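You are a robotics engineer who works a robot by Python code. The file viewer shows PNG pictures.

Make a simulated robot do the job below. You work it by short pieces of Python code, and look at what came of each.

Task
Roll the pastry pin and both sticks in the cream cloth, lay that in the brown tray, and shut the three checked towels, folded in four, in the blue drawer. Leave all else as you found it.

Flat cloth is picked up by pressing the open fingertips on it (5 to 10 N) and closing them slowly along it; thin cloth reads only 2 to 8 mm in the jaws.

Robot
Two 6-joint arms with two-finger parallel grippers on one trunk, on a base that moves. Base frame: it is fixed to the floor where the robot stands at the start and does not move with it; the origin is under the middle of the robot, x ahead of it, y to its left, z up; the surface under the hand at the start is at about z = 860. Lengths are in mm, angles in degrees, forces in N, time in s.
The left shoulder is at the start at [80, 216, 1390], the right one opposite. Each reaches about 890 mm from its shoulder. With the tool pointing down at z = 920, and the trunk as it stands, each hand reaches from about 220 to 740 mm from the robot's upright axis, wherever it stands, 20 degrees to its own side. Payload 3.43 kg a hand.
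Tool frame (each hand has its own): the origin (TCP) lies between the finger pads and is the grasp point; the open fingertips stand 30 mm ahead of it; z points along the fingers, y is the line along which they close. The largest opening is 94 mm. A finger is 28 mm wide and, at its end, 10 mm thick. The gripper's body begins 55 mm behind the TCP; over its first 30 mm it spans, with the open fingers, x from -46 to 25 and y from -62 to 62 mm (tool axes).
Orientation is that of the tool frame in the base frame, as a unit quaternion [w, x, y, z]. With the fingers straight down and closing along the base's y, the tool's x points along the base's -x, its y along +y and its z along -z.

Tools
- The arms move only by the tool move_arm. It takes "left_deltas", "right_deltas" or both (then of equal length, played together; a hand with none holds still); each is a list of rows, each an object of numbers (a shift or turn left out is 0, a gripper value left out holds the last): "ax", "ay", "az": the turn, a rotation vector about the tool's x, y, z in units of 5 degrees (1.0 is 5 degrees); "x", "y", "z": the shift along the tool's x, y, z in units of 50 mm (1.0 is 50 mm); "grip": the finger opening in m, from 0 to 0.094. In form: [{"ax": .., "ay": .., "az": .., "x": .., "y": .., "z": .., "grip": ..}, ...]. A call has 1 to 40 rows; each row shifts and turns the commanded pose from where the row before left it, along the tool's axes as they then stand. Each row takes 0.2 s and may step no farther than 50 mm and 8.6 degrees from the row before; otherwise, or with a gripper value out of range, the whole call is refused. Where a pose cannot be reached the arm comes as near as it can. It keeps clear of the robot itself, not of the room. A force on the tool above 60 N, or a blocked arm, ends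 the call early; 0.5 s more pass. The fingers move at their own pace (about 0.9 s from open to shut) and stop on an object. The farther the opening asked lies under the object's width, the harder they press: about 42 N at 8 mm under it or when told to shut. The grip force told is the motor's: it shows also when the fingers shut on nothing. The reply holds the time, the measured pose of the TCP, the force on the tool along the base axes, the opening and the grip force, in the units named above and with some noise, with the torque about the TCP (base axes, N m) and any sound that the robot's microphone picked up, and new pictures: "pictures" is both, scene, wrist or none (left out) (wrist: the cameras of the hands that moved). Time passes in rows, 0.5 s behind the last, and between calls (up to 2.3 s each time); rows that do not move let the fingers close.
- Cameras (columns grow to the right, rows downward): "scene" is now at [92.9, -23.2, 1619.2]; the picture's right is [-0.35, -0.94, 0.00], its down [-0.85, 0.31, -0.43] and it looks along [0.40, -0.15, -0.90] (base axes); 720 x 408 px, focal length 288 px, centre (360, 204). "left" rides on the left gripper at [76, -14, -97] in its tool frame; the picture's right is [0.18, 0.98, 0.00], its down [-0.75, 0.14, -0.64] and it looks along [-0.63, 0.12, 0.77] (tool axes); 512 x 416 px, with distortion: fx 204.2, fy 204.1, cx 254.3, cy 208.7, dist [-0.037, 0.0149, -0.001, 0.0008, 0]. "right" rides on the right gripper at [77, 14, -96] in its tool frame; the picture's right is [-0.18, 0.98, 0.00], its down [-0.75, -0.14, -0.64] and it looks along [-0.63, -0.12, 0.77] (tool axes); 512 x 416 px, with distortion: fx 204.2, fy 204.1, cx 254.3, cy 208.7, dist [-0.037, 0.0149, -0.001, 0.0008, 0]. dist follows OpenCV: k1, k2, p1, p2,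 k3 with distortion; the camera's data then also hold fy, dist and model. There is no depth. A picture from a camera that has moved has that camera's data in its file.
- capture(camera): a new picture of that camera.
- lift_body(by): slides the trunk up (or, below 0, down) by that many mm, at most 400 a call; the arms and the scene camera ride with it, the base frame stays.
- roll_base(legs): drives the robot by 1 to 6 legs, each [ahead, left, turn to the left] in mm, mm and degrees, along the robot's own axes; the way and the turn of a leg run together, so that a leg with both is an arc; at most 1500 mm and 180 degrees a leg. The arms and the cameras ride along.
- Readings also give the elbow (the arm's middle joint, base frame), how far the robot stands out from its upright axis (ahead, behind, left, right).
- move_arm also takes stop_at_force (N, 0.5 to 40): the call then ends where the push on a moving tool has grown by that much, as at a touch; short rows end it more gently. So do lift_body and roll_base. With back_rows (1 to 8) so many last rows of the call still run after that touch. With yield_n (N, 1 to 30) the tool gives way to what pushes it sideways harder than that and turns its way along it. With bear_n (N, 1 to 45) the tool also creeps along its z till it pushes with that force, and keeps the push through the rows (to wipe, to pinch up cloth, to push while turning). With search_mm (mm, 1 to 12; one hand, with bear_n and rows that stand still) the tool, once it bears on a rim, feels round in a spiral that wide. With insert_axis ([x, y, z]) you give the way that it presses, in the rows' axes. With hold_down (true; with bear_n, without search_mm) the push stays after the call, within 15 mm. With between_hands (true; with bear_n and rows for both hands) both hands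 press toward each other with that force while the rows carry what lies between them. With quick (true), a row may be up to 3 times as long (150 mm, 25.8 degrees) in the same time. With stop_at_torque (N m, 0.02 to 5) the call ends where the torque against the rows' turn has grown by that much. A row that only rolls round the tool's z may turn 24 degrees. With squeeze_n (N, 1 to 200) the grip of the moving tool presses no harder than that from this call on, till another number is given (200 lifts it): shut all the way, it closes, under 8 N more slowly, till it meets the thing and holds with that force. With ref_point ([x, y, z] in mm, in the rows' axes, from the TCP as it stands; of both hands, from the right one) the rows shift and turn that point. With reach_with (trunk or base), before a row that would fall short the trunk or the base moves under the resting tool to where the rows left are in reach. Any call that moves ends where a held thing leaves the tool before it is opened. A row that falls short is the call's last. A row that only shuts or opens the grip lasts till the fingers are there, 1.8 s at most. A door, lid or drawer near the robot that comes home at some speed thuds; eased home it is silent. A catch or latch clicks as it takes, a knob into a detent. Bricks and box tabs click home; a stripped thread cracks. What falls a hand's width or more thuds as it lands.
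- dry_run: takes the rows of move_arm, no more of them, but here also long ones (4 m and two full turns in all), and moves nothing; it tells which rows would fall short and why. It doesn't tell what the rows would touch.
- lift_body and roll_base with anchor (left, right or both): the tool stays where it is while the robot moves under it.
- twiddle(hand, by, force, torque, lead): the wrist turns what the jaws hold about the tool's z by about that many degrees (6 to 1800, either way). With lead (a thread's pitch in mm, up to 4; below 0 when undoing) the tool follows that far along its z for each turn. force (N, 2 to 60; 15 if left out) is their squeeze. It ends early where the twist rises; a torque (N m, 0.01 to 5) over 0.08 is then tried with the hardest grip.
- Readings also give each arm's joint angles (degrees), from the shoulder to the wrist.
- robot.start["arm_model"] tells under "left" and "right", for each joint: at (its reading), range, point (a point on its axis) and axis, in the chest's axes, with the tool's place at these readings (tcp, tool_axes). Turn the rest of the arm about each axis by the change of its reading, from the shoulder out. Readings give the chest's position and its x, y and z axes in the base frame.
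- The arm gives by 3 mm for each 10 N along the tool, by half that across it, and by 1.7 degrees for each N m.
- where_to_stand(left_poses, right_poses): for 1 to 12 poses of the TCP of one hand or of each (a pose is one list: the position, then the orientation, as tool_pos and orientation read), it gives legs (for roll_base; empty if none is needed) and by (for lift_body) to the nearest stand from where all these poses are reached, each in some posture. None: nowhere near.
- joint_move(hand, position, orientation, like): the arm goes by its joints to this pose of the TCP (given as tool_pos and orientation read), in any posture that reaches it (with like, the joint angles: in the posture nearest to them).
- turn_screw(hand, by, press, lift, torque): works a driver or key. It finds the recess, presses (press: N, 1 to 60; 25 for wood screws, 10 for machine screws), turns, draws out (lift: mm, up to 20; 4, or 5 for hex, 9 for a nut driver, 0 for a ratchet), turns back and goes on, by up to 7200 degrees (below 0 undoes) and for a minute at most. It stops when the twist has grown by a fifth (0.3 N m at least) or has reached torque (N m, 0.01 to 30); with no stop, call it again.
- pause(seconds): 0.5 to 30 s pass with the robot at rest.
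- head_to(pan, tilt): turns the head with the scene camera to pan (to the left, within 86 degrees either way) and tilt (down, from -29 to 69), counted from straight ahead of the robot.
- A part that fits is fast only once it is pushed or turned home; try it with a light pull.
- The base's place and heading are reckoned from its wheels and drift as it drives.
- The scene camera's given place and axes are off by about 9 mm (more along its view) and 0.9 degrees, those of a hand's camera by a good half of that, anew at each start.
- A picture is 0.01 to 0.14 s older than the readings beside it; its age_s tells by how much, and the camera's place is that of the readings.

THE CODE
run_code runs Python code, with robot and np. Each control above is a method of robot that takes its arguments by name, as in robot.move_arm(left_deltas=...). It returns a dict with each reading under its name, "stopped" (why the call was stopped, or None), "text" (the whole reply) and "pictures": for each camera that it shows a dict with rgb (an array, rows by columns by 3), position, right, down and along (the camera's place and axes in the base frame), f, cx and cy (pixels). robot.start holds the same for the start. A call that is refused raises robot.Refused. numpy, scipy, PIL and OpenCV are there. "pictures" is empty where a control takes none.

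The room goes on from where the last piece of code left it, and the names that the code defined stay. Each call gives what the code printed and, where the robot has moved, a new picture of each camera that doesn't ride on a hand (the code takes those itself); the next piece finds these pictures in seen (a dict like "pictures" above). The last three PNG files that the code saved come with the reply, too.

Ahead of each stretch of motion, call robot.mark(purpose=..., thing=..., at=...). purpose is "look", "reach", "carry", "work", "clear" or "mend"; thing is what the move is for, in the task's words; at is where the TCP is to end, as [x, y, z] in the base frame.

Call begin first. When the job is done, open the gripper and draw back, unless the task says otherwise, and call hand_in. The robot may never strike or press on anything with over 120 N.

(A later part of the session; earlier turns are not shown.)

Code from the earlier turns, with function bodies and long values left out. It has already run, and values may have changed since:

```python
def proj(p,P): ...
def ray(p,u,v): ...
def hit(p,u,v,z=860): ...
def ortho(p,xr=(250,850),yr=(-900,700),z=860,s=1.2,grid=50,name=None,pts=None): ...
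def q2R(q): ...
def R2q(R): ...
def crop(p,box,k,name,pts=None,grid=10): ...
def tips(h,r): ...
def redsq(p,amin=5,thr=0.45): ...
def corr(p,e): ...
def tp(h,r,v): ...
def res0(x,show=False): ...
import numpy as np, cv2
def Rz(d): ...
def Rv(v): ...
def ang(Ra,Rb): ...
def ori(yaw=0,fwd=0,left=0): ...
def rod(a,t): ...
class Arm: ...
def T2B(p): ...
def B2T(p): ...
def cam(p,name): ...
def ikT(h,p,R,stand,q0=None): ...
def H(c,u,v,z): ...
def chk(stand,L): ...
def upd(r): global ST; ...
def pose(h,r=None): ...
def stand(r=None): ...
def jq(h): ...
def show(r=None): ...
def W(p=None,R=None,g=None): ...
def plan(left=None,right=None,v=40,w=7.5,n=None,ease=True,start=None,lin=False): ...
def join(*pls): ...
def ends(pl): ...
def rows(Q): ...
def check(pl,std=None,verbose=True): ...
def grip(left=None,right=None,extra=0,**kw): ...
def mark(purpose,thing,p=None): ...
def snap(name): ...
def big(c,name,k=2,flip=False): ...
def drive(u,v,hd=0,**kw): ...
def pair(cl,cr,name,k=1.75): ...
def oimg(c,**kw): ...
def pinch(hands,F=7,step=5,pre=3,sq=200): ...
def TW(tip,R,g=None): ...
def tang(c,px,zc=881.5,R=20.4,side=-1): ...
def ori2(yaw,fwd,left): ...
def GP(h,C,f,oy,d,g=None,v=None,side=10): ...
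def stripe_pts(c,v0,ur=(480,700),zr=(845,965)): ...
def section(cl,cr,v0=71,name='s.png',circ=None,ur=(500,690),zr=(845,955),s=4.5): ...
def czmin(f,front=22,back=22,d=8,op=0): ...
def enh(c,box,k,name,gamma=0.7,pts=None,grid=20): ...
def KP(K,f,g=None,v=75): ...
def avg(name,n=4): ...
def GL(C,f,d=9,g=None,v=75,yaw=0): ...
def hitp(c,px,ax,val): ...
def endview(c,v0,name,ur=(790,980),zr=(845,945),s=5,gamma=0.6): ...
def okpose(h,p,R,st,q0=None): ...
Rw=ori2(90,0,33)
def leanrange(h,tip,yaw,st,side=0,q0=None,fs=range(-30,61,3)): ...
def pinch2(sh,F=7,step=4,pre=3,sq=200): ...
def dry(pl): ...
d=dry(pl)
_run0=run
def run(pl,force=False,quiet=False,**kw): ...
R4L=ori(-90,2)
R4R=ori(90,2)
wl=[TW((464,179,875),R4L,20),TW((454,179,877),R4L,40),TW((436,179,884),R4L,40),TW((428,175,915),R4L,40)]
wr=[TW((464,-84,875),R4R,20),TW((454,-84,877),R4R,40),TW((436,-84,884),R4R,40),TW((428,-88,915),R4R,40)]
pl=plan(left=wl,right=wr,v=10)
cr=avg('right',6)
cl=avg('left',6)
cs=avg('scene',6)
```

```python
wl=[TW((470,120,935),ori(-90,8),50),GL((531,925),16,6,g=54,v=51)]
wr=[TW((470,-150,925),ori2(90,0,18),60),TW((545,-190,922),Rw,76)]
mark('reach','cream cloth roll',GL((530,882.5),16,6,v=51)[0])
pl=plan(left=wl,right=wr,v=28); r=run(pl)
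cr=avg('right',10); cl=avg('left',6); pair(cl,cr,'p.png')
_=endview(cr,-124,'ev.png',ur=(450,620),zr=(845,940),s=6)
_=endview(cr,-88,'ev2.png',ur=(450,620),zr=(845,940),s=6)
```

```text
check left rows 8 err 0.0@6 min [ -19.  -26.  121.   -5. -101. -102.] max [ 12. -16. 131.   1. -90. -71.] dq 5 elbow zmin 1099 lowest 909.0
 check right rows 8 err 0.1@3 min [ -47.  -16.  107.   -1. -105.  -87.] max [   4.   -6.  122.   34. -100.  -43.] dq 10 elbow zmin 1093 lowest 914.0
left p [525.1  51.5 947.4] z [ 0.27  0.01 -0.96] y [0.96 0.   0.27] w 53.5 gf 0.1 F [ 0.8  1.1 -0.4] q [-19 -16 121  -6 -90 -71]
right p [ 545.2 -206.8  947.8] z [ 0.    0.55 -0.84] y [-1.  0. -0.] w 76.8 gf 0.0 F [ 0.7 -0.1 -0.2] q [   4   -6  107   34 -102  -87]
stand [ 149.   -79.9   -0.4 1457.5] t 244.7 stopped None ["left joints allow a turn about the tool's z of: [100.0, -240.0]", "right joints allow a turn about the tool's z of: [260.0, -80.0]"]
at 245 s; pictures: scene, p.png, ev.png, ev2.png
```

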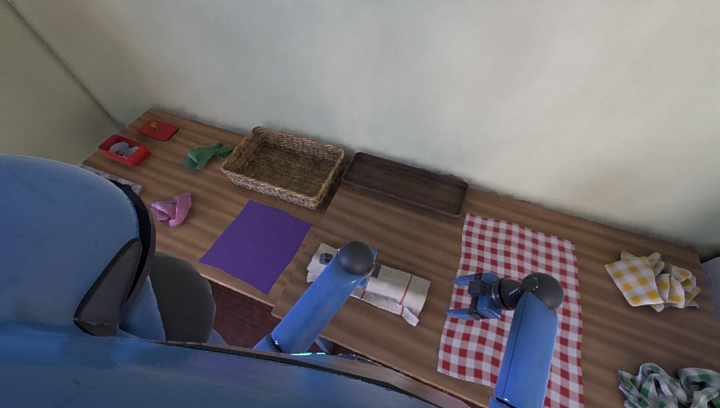

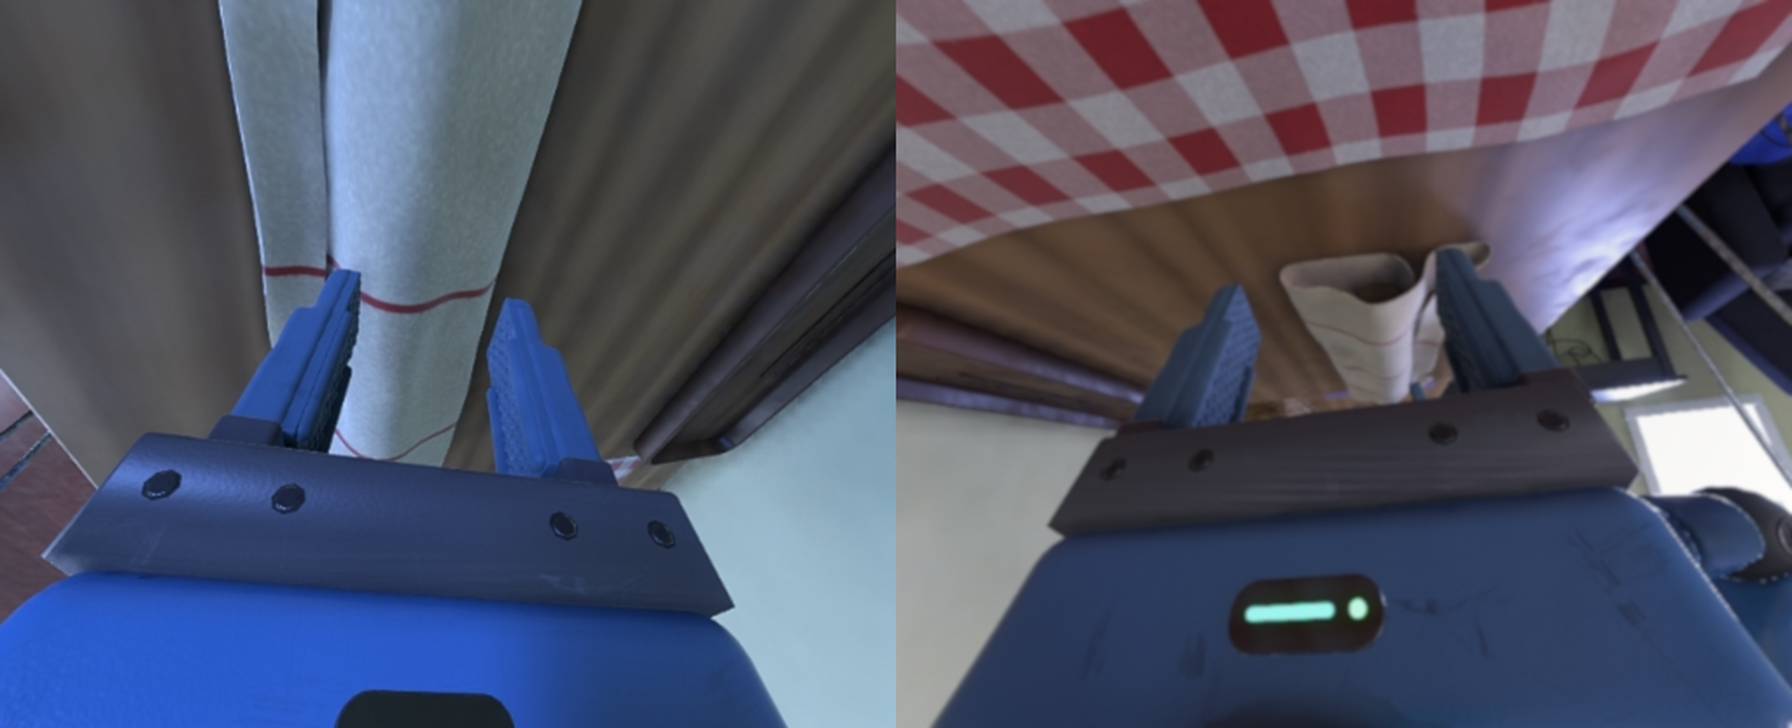

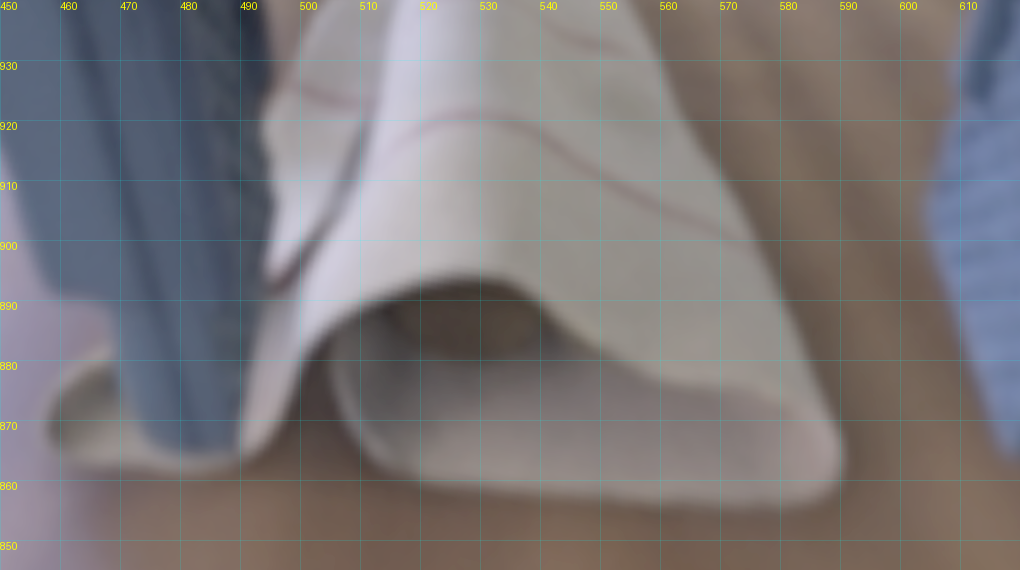

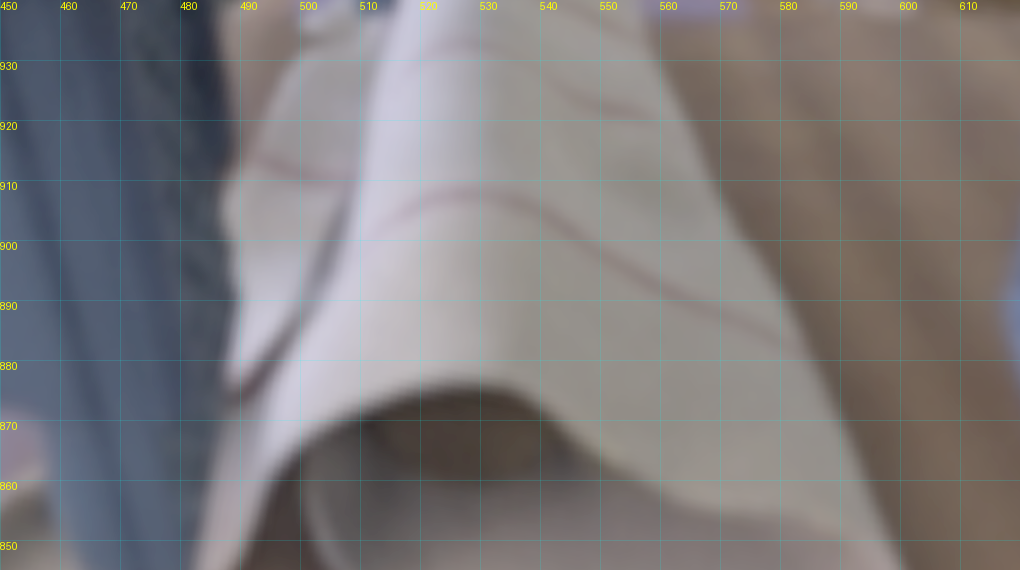

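```python
wl=[GL((530,902),16,6.5,v=51),GL((529.5,882.5),16,6.5,v=51)]
pl=plan(left=wl,v=9); r=run(pl,stop_at_force=12)
cr=avg('right',10); cl=avg('left',6); pair(cl,cr,'p.png')
_=endview(cr,-124,'ev.png',ur=(450,620),zr=(845,940),s=6)
```

```text
check left rows 7 err 0.1@3 min [-19. -17. 114.  -6. -90. -71.] max [-19. -16. 121.  -5. -82. -70.] dq 2 elbow zmin 1099 lowest 866.1
left p [523.2  51.4 905.3] z [ 0.28 -0.   -0.96] y [0.96 0.   0.28] w 53.5 gf 0.1 F [-0.3 -0.2  0. ] q [-19 -17 114  -5 -82 -70]
right p [ 545.3 -206.9  947.7] z [ 0.    0.55 -0.84] y [-1.  0. -0.] w 76.8 gf 0.0 F [ 0.7 -0.1 -0.3] q [   4   -6  107   34 -102  -87]
stand [ 149.2  -80.    -0.3 1457.5] t 247.0 stopped None ["left joints allow a turn about the tool's z of: [100.0, -240.0]"]
at 247 s; pictures: scene, p.png, ev.png
```

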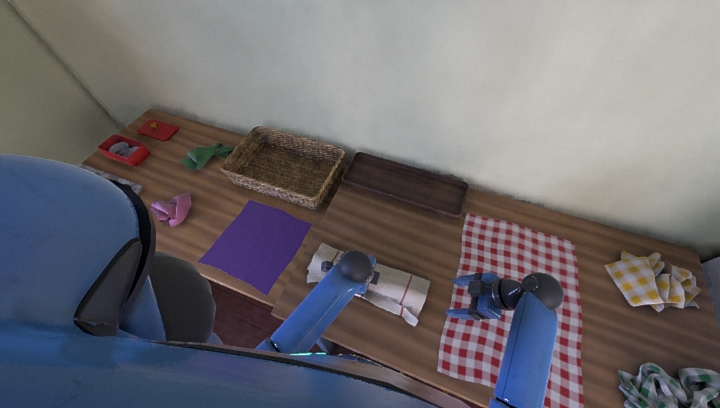

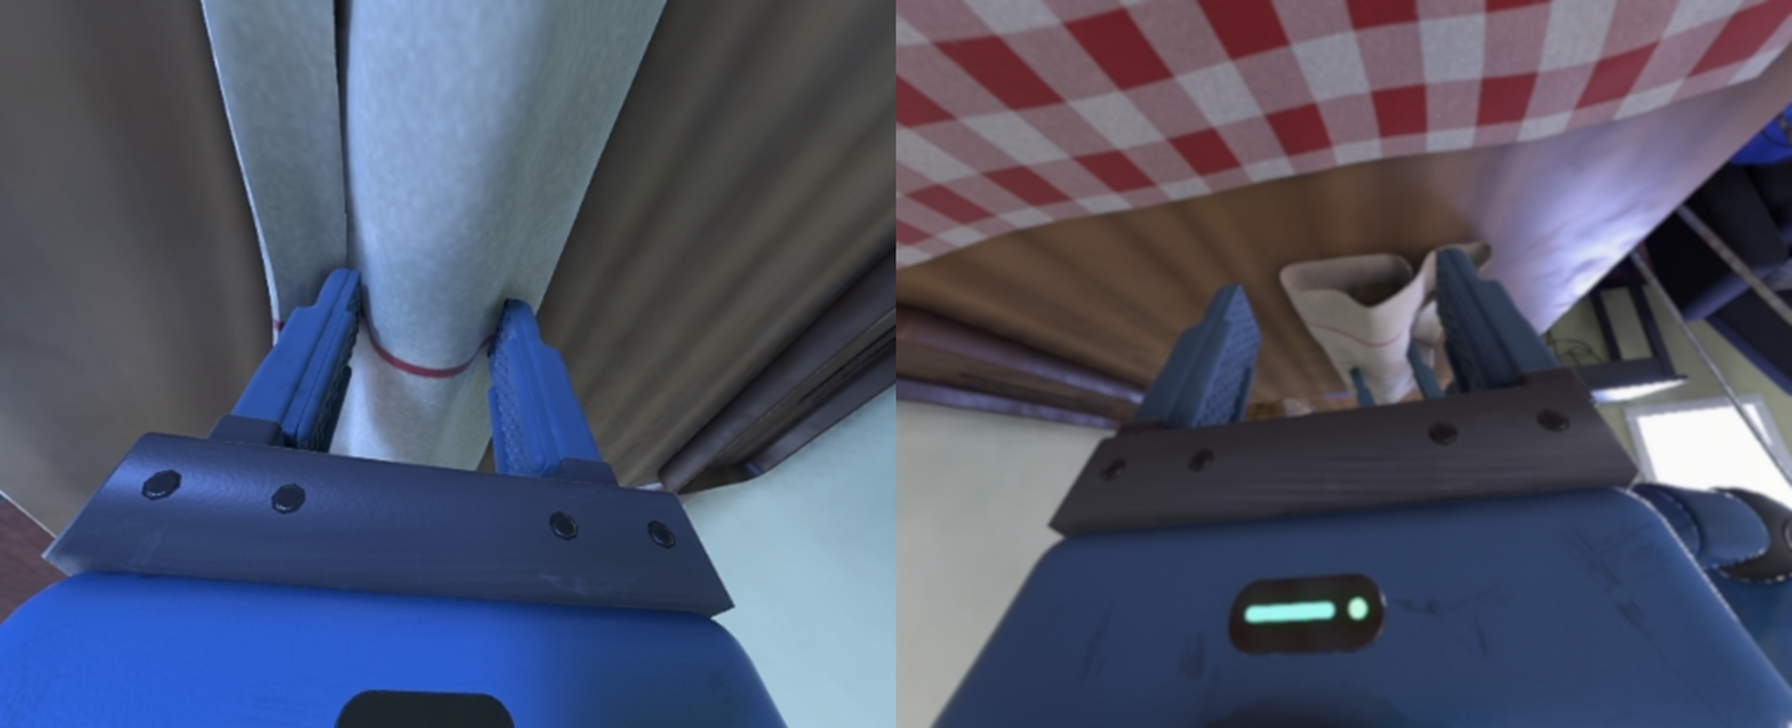

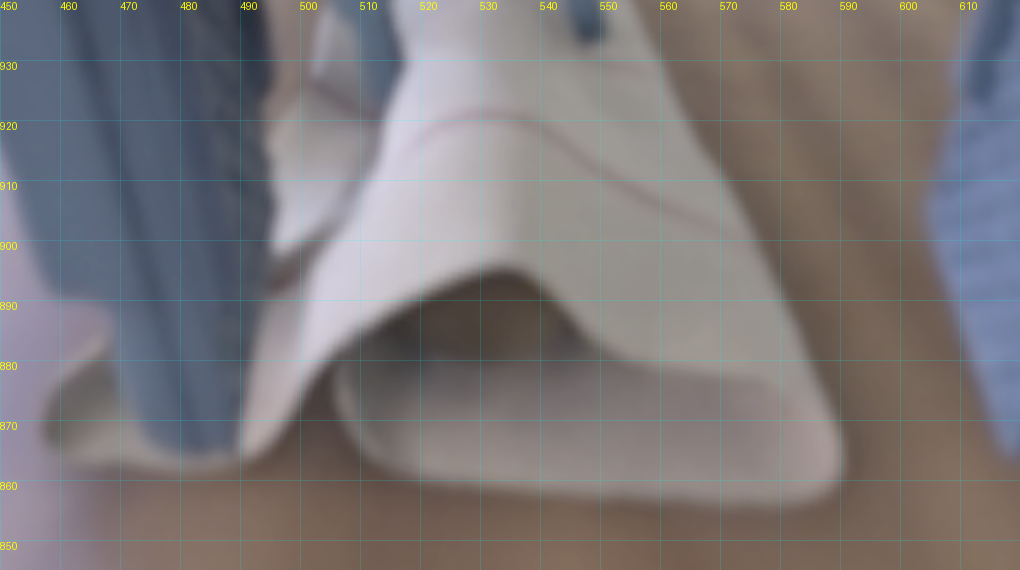

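```python
r=grip(left=0,squeeze_n=30)
wl=[GL((536,905),17,6.5,v=51),GL((560,965),20,6.5,v=51)]
mark('carry','cream cloth roll',GL((884,887),20,6.5,v=51)[0])
pl=plan(left=wl,v=14); r=run(pl)
cr=avg('right',10); cl=avg('left',6); pair(cl,cr,'p.png')
_=endview(cr,-124,'ev.png',ur=(480,640),zr=(845,1000),s=5)
cs=avg('scene',8); _=enh(cs,(285,215,450,335),7,'es.png',gamma=0.6)
```

```text
left p [523.6  51.4 905.3] z [ 0.27 -0.   -0.96] y [0.96 0.   0.27] w 42.0 gf 24.2 F [-0.3 -0.5 -0.1] q [-19 -17 114  -5 -82 -71]
right p [ 545.2 -206.8  947.7] z [ 0.    0.55 -0.84] y [-1.  0. -0.] w 76.8 gf 0.0 F [ 0.7 -0.2 -0.2] q [   4   -6  107   34 -102  -87]
stand [ 149.1  -80.    -0.3 1457.6] t 248.3 stopped None ["left joints allow a turn about the tool's z of: [100.0, -240.0]"]
 check left rows 8 err 0.2@2 min [-19. -17. 114.  -6. -93. -73.] max [-18. -13. 124.  -5. -82. -71.] dq 2 elbow zmin 1096 lowest 873.7
left p [551.7  51.4 987. ] z [ 0.34  0.   -0.94] y [ 0.94 -0.    0.34] w 42.0 gf 24.5 F [-1.6 -0.7 -6.5] q [-18 -13 125  -6 -93 -73]
right p [ 545.5 -206.8  947.6] z [-0.    0.55 -0.84] y [-1. -0.  0.] w 76.8 gf 0.1 F [ 0.9 -0.1 -0.2] q [   4   -6  107   34 -102  -87]
stand [ 149.5  -79.9   -0.3 1457.5] t 250.4 stopped None ["left joints allow a turn about the tool's z of: [100.0, -240.0]"]
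at 252 s; pictures: scene, p.png, ev.png, es.png
```

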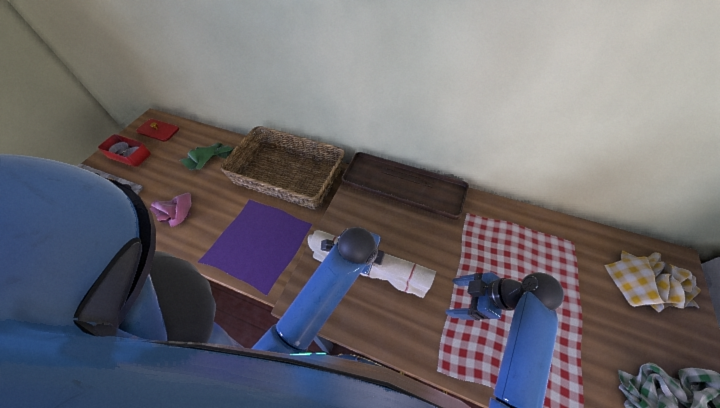

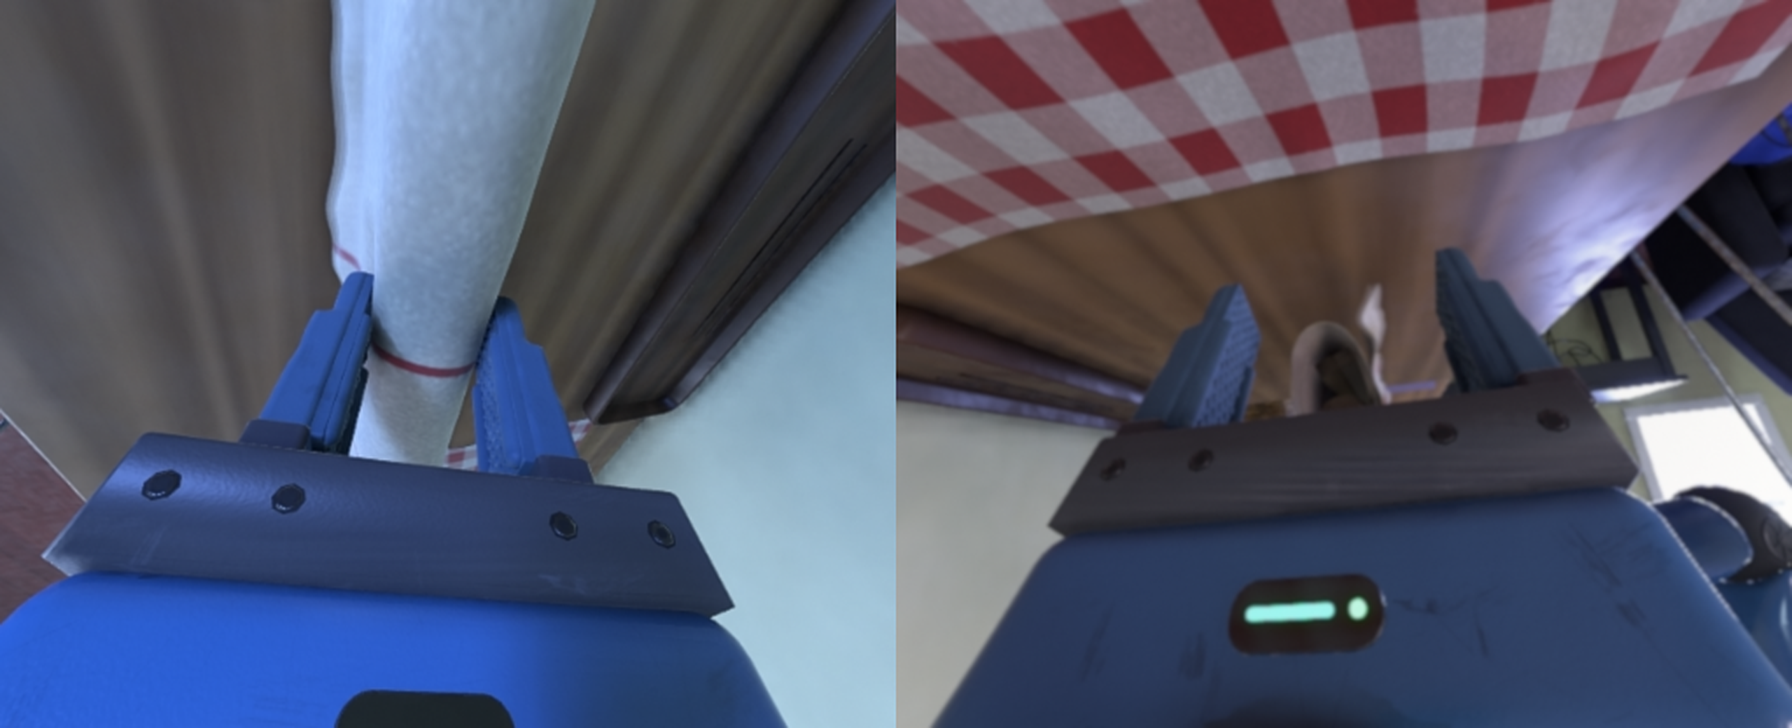

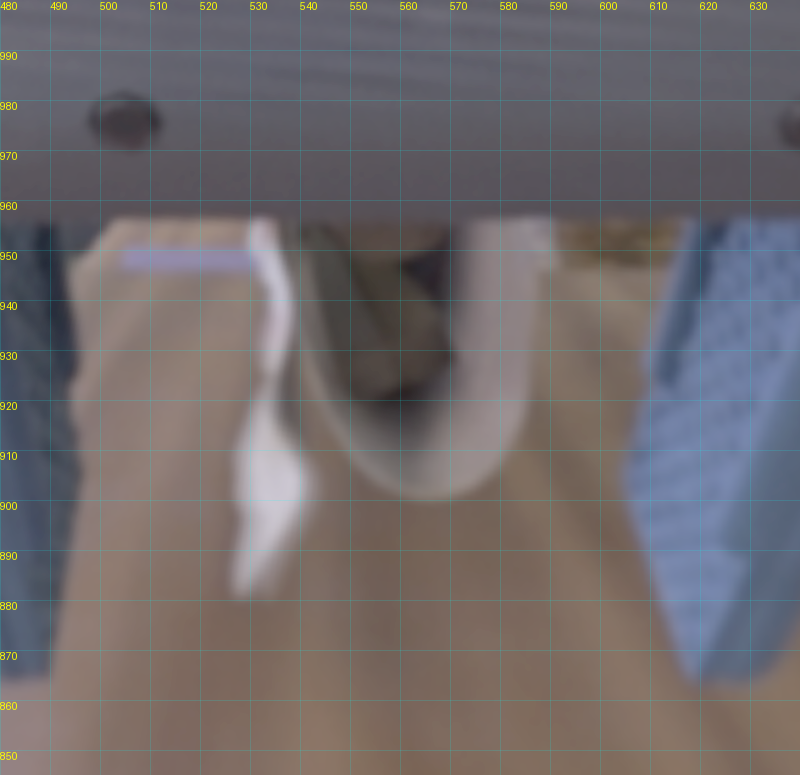

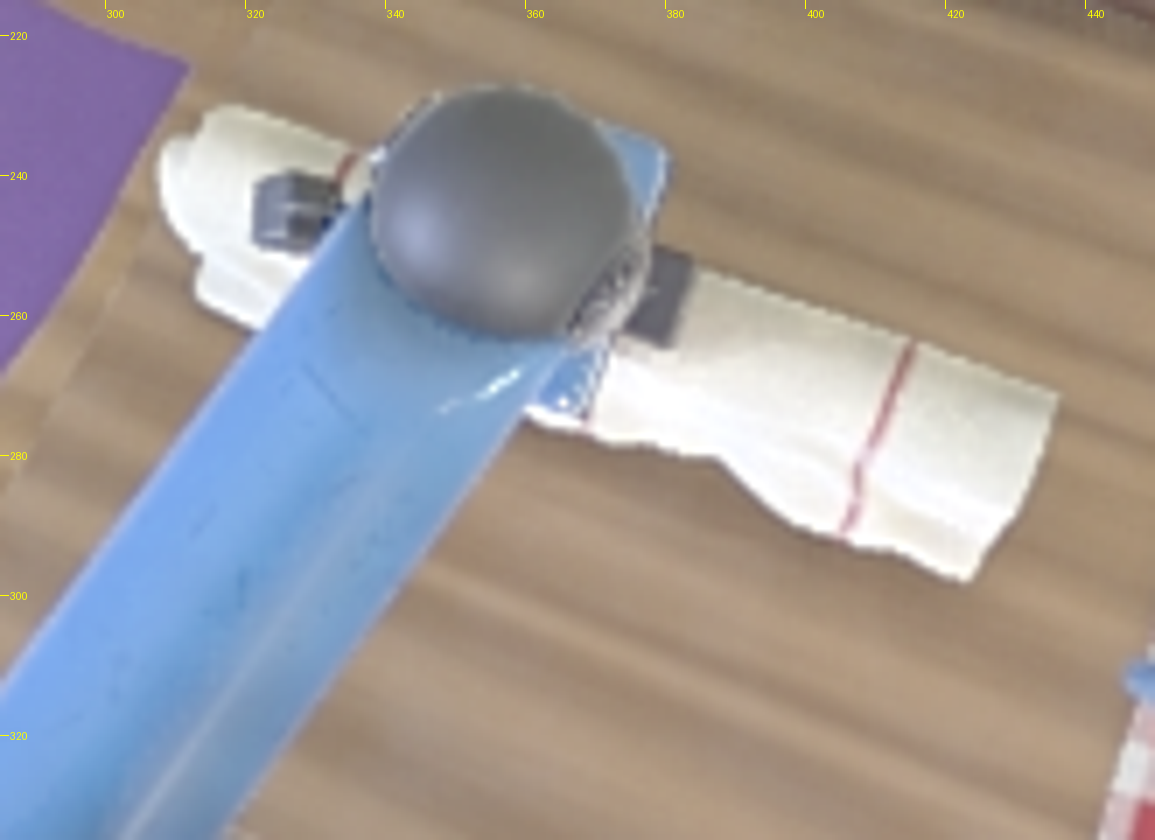

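```python
wl=[GL((700,984),22,6.5,v=51),GL((860,988),26,6.5,v=51),GL((940,978),29,6.5,v=51),GL((951,956),30,6.5,v=51)]
Rw2=ori2(90,16,30)
wr=[TW((730,-205,940),ori2(90,8,32),76),TW((905,-205,940),Rw2,80)]
pl=plan(left=wl,right=wr,v=30); r=run(pl)
cr=avg('right',10); cl=avg('left',6); pair(cl,cr,'p.png')
_=endview(cr,-124,'ev.png',ur=(820,1000),zr=(845,1000),s=5)
cs=avg('scene',8); _=enh(cs,(330,120,490,240),7,'es.png',gamma=0.6)
```

```text
Traceback (most recent call last):
  File "code100", line 4, in <module>
    pl=plan(left=wl,right=wr,v=30); r=run(pl)
                                      ~~~^^^^
  File "code95", line 6, in run
    raise RuntimeError('dry: '+d['text'][:700])
RuntimeError: dry: right hand would fall short: row 14, 15 (row 14: the arm is stretched; short by 7.0 mm and 0.0 degrees; the last pose is in reach with the trunk moved by -50.0 mm; with reach_with the robot looks for a place from which the rows are in reach)
at 252 s; pictures: scene
```

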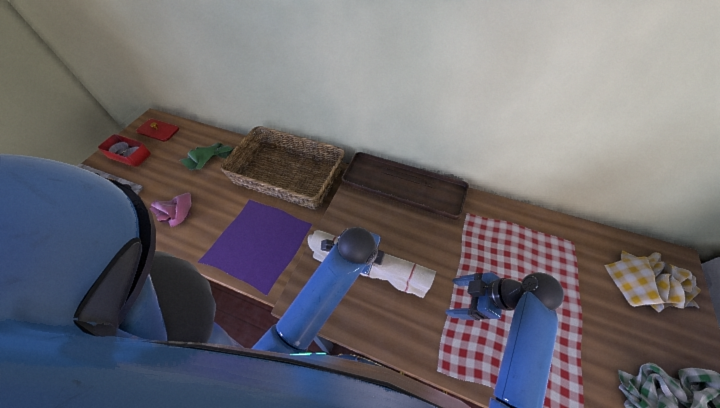

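```python
Rw2=ori2(90,20,30)
wr=[TW((730,-205,940),ori2(90,10,32),76),TW((897,-205,942),Rw2,80)]
pl=plan(left=wl,right=wr,v=30); r=run(pl)
cr=avg('right',10); cl=avg('left',6); pair(cl,cr,'p.png')
_=endview(cr,-124,'ev.png',ur=(820,1000),zr=(845,1000),s=5)
cs=avg('scene',8); _=enh(cs,(330,120,490,240),7,'es.png',gamma=0.6)
```

```text
check left rows 15 err 0.1@13 min [-18. -13.  18.  -6. -94. -81.] max [ -8.  55. 125.  -4. -44. -73.] dq 14 elbow zmin 1093 lowest 945.4
 check right rows 15 err 0.1@1 min [   2.   -6.   21.   32. -102. -113.] max [  4.  52. 107.  36. -60. -87.] dq 12 elbow zmin 1093 lowest 915.3
left p [938.9  51.5 976.8] z [ 0.5  -0.   -0.87] y [0.87 0.01 0.5 ] w 42.0 gf 23.6 F [ 2.9  0.3 -4. ] q [ -8  54  21  -5 -45 -79]
right p [ 887.5 -219.3  966.9] z [ 0.3   0.49 -0.82] y [-0.94 -0.   -0.34] w 79.7 gf 0.0 F [ 0.8  1.  -3.3] q [   2   50   25   35  -61 -111]
stand [ 149.8  -80.    -0.3 1457.5] t 255.3 stopped None ["left joints allow a turn about the tool's z of: [90.0, -250.0]", "right joints allow a turn about the tool's z of: [290.0, -60.0]"]
at 256 s; pictures: scene, p.png, ev.png, es.png
```

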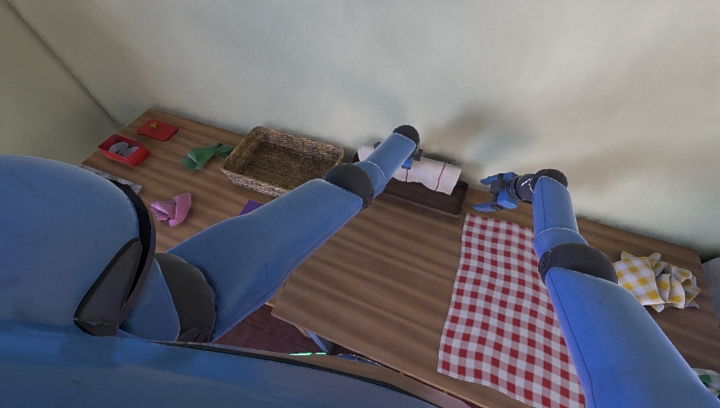

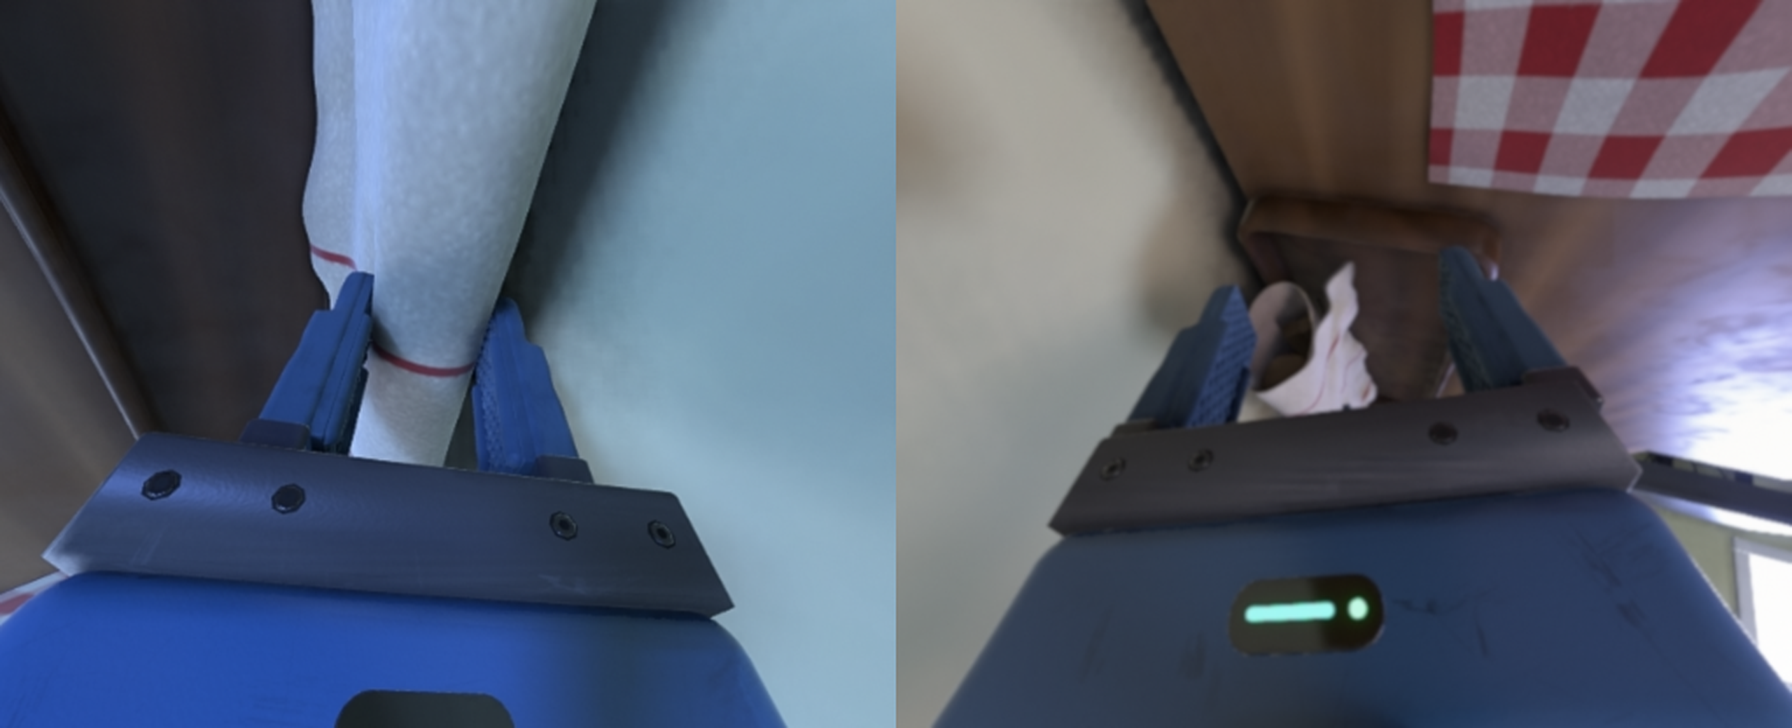

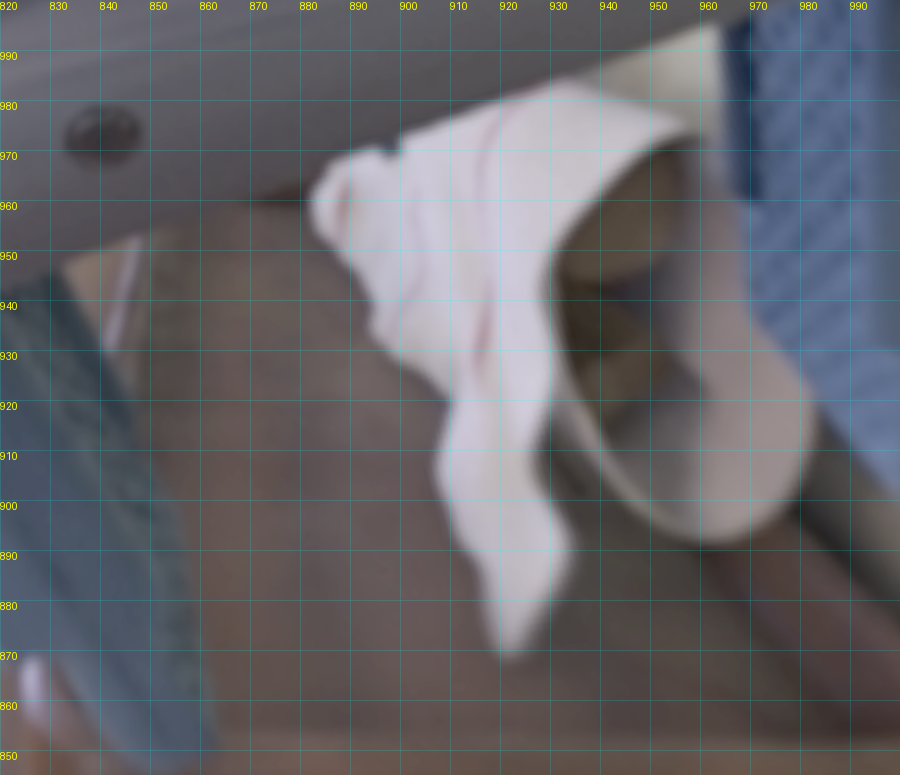

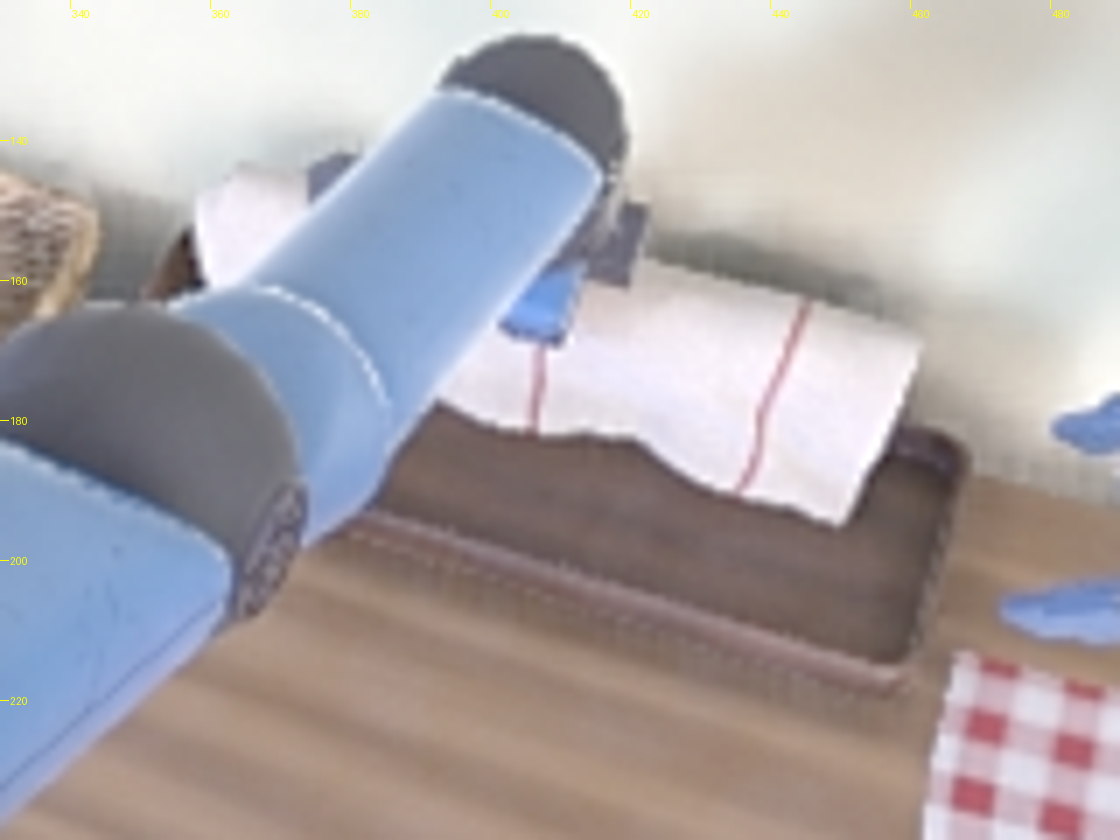

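```python
wl=[GL((949,942),30,6.5,v=51),GL((941,932),29,6.5,v=51),GL((927,926.5),28,6.5,v=51),GL((917,916),27,6.5,v=51),GL((905,910),26,6.5,v=51)]
pl=plan(left=wl,v=7); r=run(pl)
cr=avg('right',10); cl=avg('left',6); pair(cl,cr,'p.png')
_=endview(cr,-124,'ev.png',ur=(820,1000),zr=(845,960),s=5)
```

```text
Traceback (most recent call last):
  File "code102", line 2, in <module>
    pl=plan(left=wl,v=7); r=run(pl)
                            ~~~^^^^
  File "code95", line 6, in run
    raise RuntimeError('dry: '+d['text'][:700])
RuntimeError: dry: left hand would fall short: row 3 (row 3: the arm is stretched; short by 7.0 mm and 0.0 degrees; another posture of the arm reaches the last pose; with reach_with the robot looks for a place from which the rows are in reach)
at 256 s; pictures: scene
```

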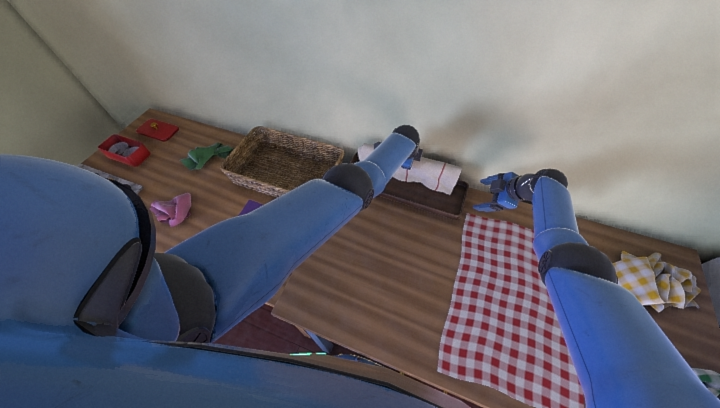

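```python
upd(robot.lift_body(by=-60,anchor='both'))
wl=[GL((949,942),30,6.5,v=51),GL((941,932),29,6.5,v=51),GL((927,926.5),27,6.5,v=51),GL((917,916),25,6.5,v=51),GL((905,910),23,6.5,v=51)]
pl=plan(left=wl,v=7); r=run(pl)
cr=avg('right',10); cl=avg('left',6); pair(cl,cr,'p.png')
_=endview(cr,-124,'ev.png',ur=(820,1000),zr=(845,960),s=5)
```

```text
check left rows 12 err 0.1@2 min [ -8.  43.  42.  -5. -67. -81.] max [ -7.  48.  47.  -3. -59. -81.] dq 2 elbow zmin 1157 lowest 900.1
left p [896.   50.6 932. ] z [ 0.39  0.   -0.92] y [ 0.92 -0.    0.39] w 42.0 gf 24.0 F [ 2.  -0.8 -3. ] q [ -8  43  47  -4 -67 -81]
right p [ 887.7 -219.5  966.8] z [ 0.3   0.49 -0.82] y [-0.94 -0.   -0.34] w 79.7 gf 0.1 F [ 0.7  0.6 -1.9] q [   2   44   47   32  -75 -102]
stand [ 149.9  -79.9   -0.3 1398.2] t 260.2 stopped None ["left joints allow a turn about the tool's z of: [90.0, -250.0]"]
at 260 s; pictures: scene, p.png, ev.png
```

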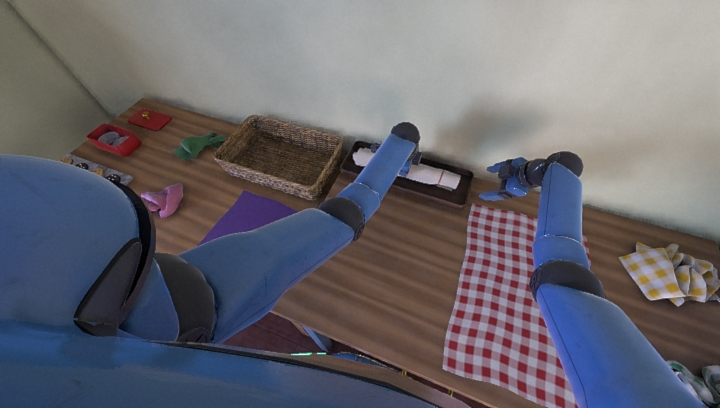

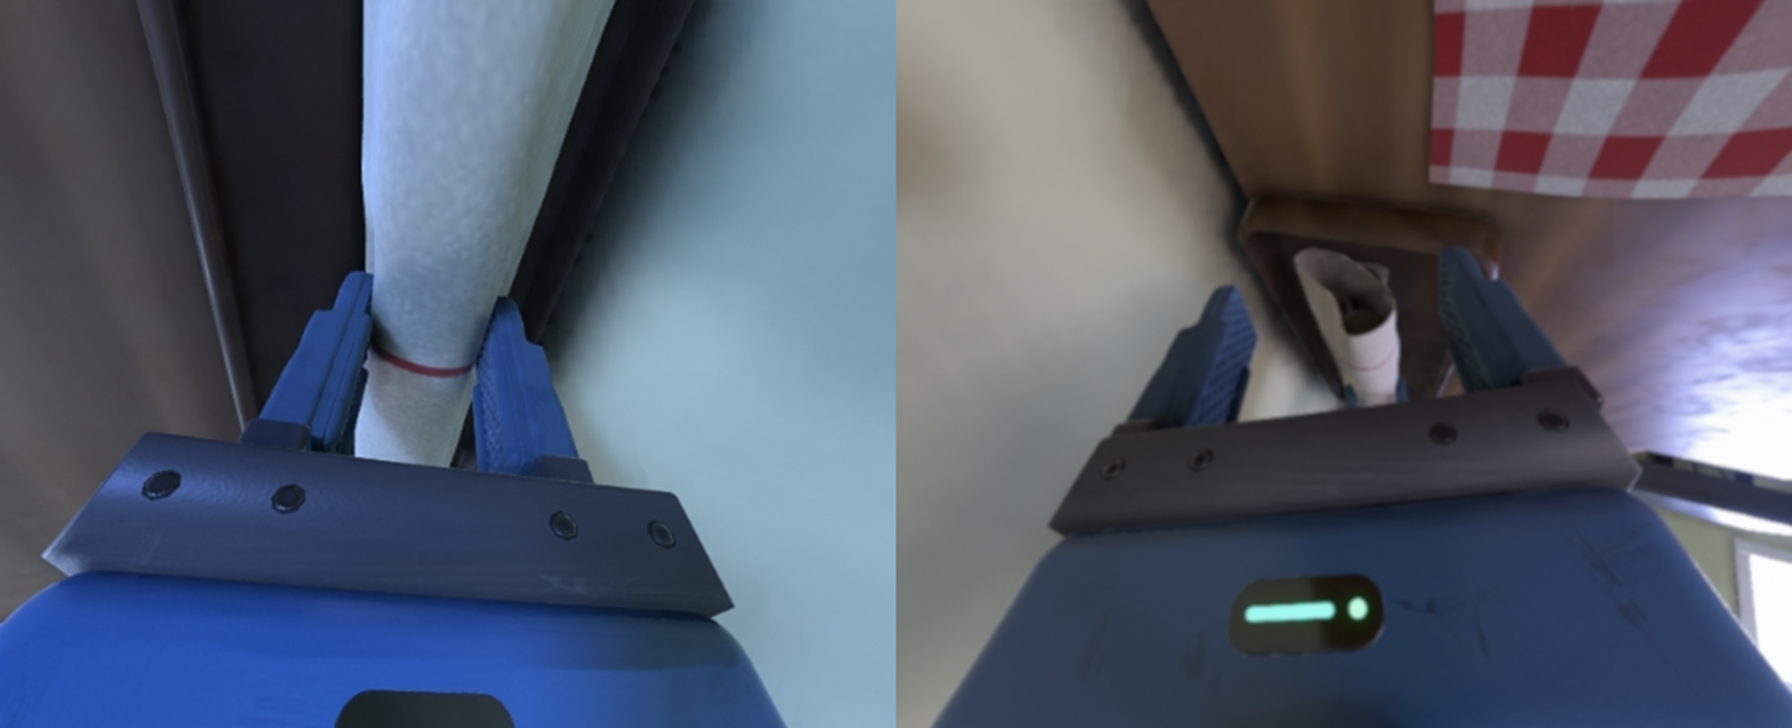

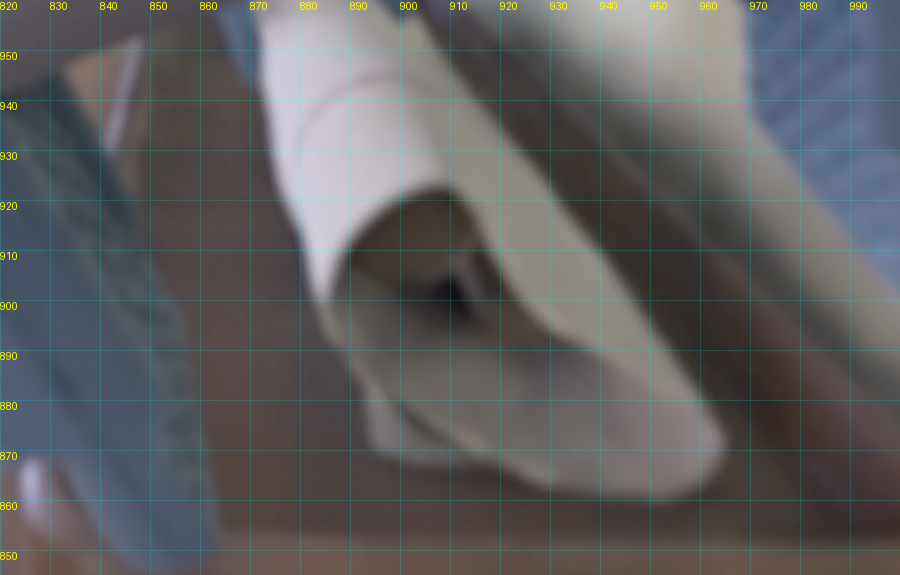

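```python
wl=[GL((895,901),21,6.5,v=51),GL((888,892),19,6.5,v=51),GL((886,886.3),18,6.5,v=51)]
pl=plan(left=wl,v=6); r=run(pl,stop_at_force=9)
cr=avg('right',10); cl=avg('left',6); pair(cl,cr,'p.png')
_=endview(cr,-124,'ev.png',ur=(820,1000),zr=(845,960),s=5)
```

```text
check left rows 7 err 0.1@6 min [ -8.  42.  43.  -4. -69. -81.] max [ -8.  43.  47.  -3. -67. -81.] dq 1 elbow zmin 1155 lowest 877.0
left p [879.3  51.  911.7] z [ 0.31 -0.   -0.95] y [ 0.95 -0.    0.31] w 42.0 gf 24.3 F [0.5 0.6 3.2] q [ -8  43  44  -3 -69 -81]
right p [ 887.2 -219.4  967.3] z [ 0.3   0.49 -0.82] y [-0.94 -0.   -0.35] w 79.7 gf 0.0 F [ 0.7  0.6 -2.1] q [   2   44   47   32  -75 -102]
stand [ 149.1  -80.    -0.3 1398.4] t 262.1 stopped None ["left joints allow a turn about the tool's z of: [90.0, -250.0]"]
at 262 s; pictures: scene, p.png, ev.png
```

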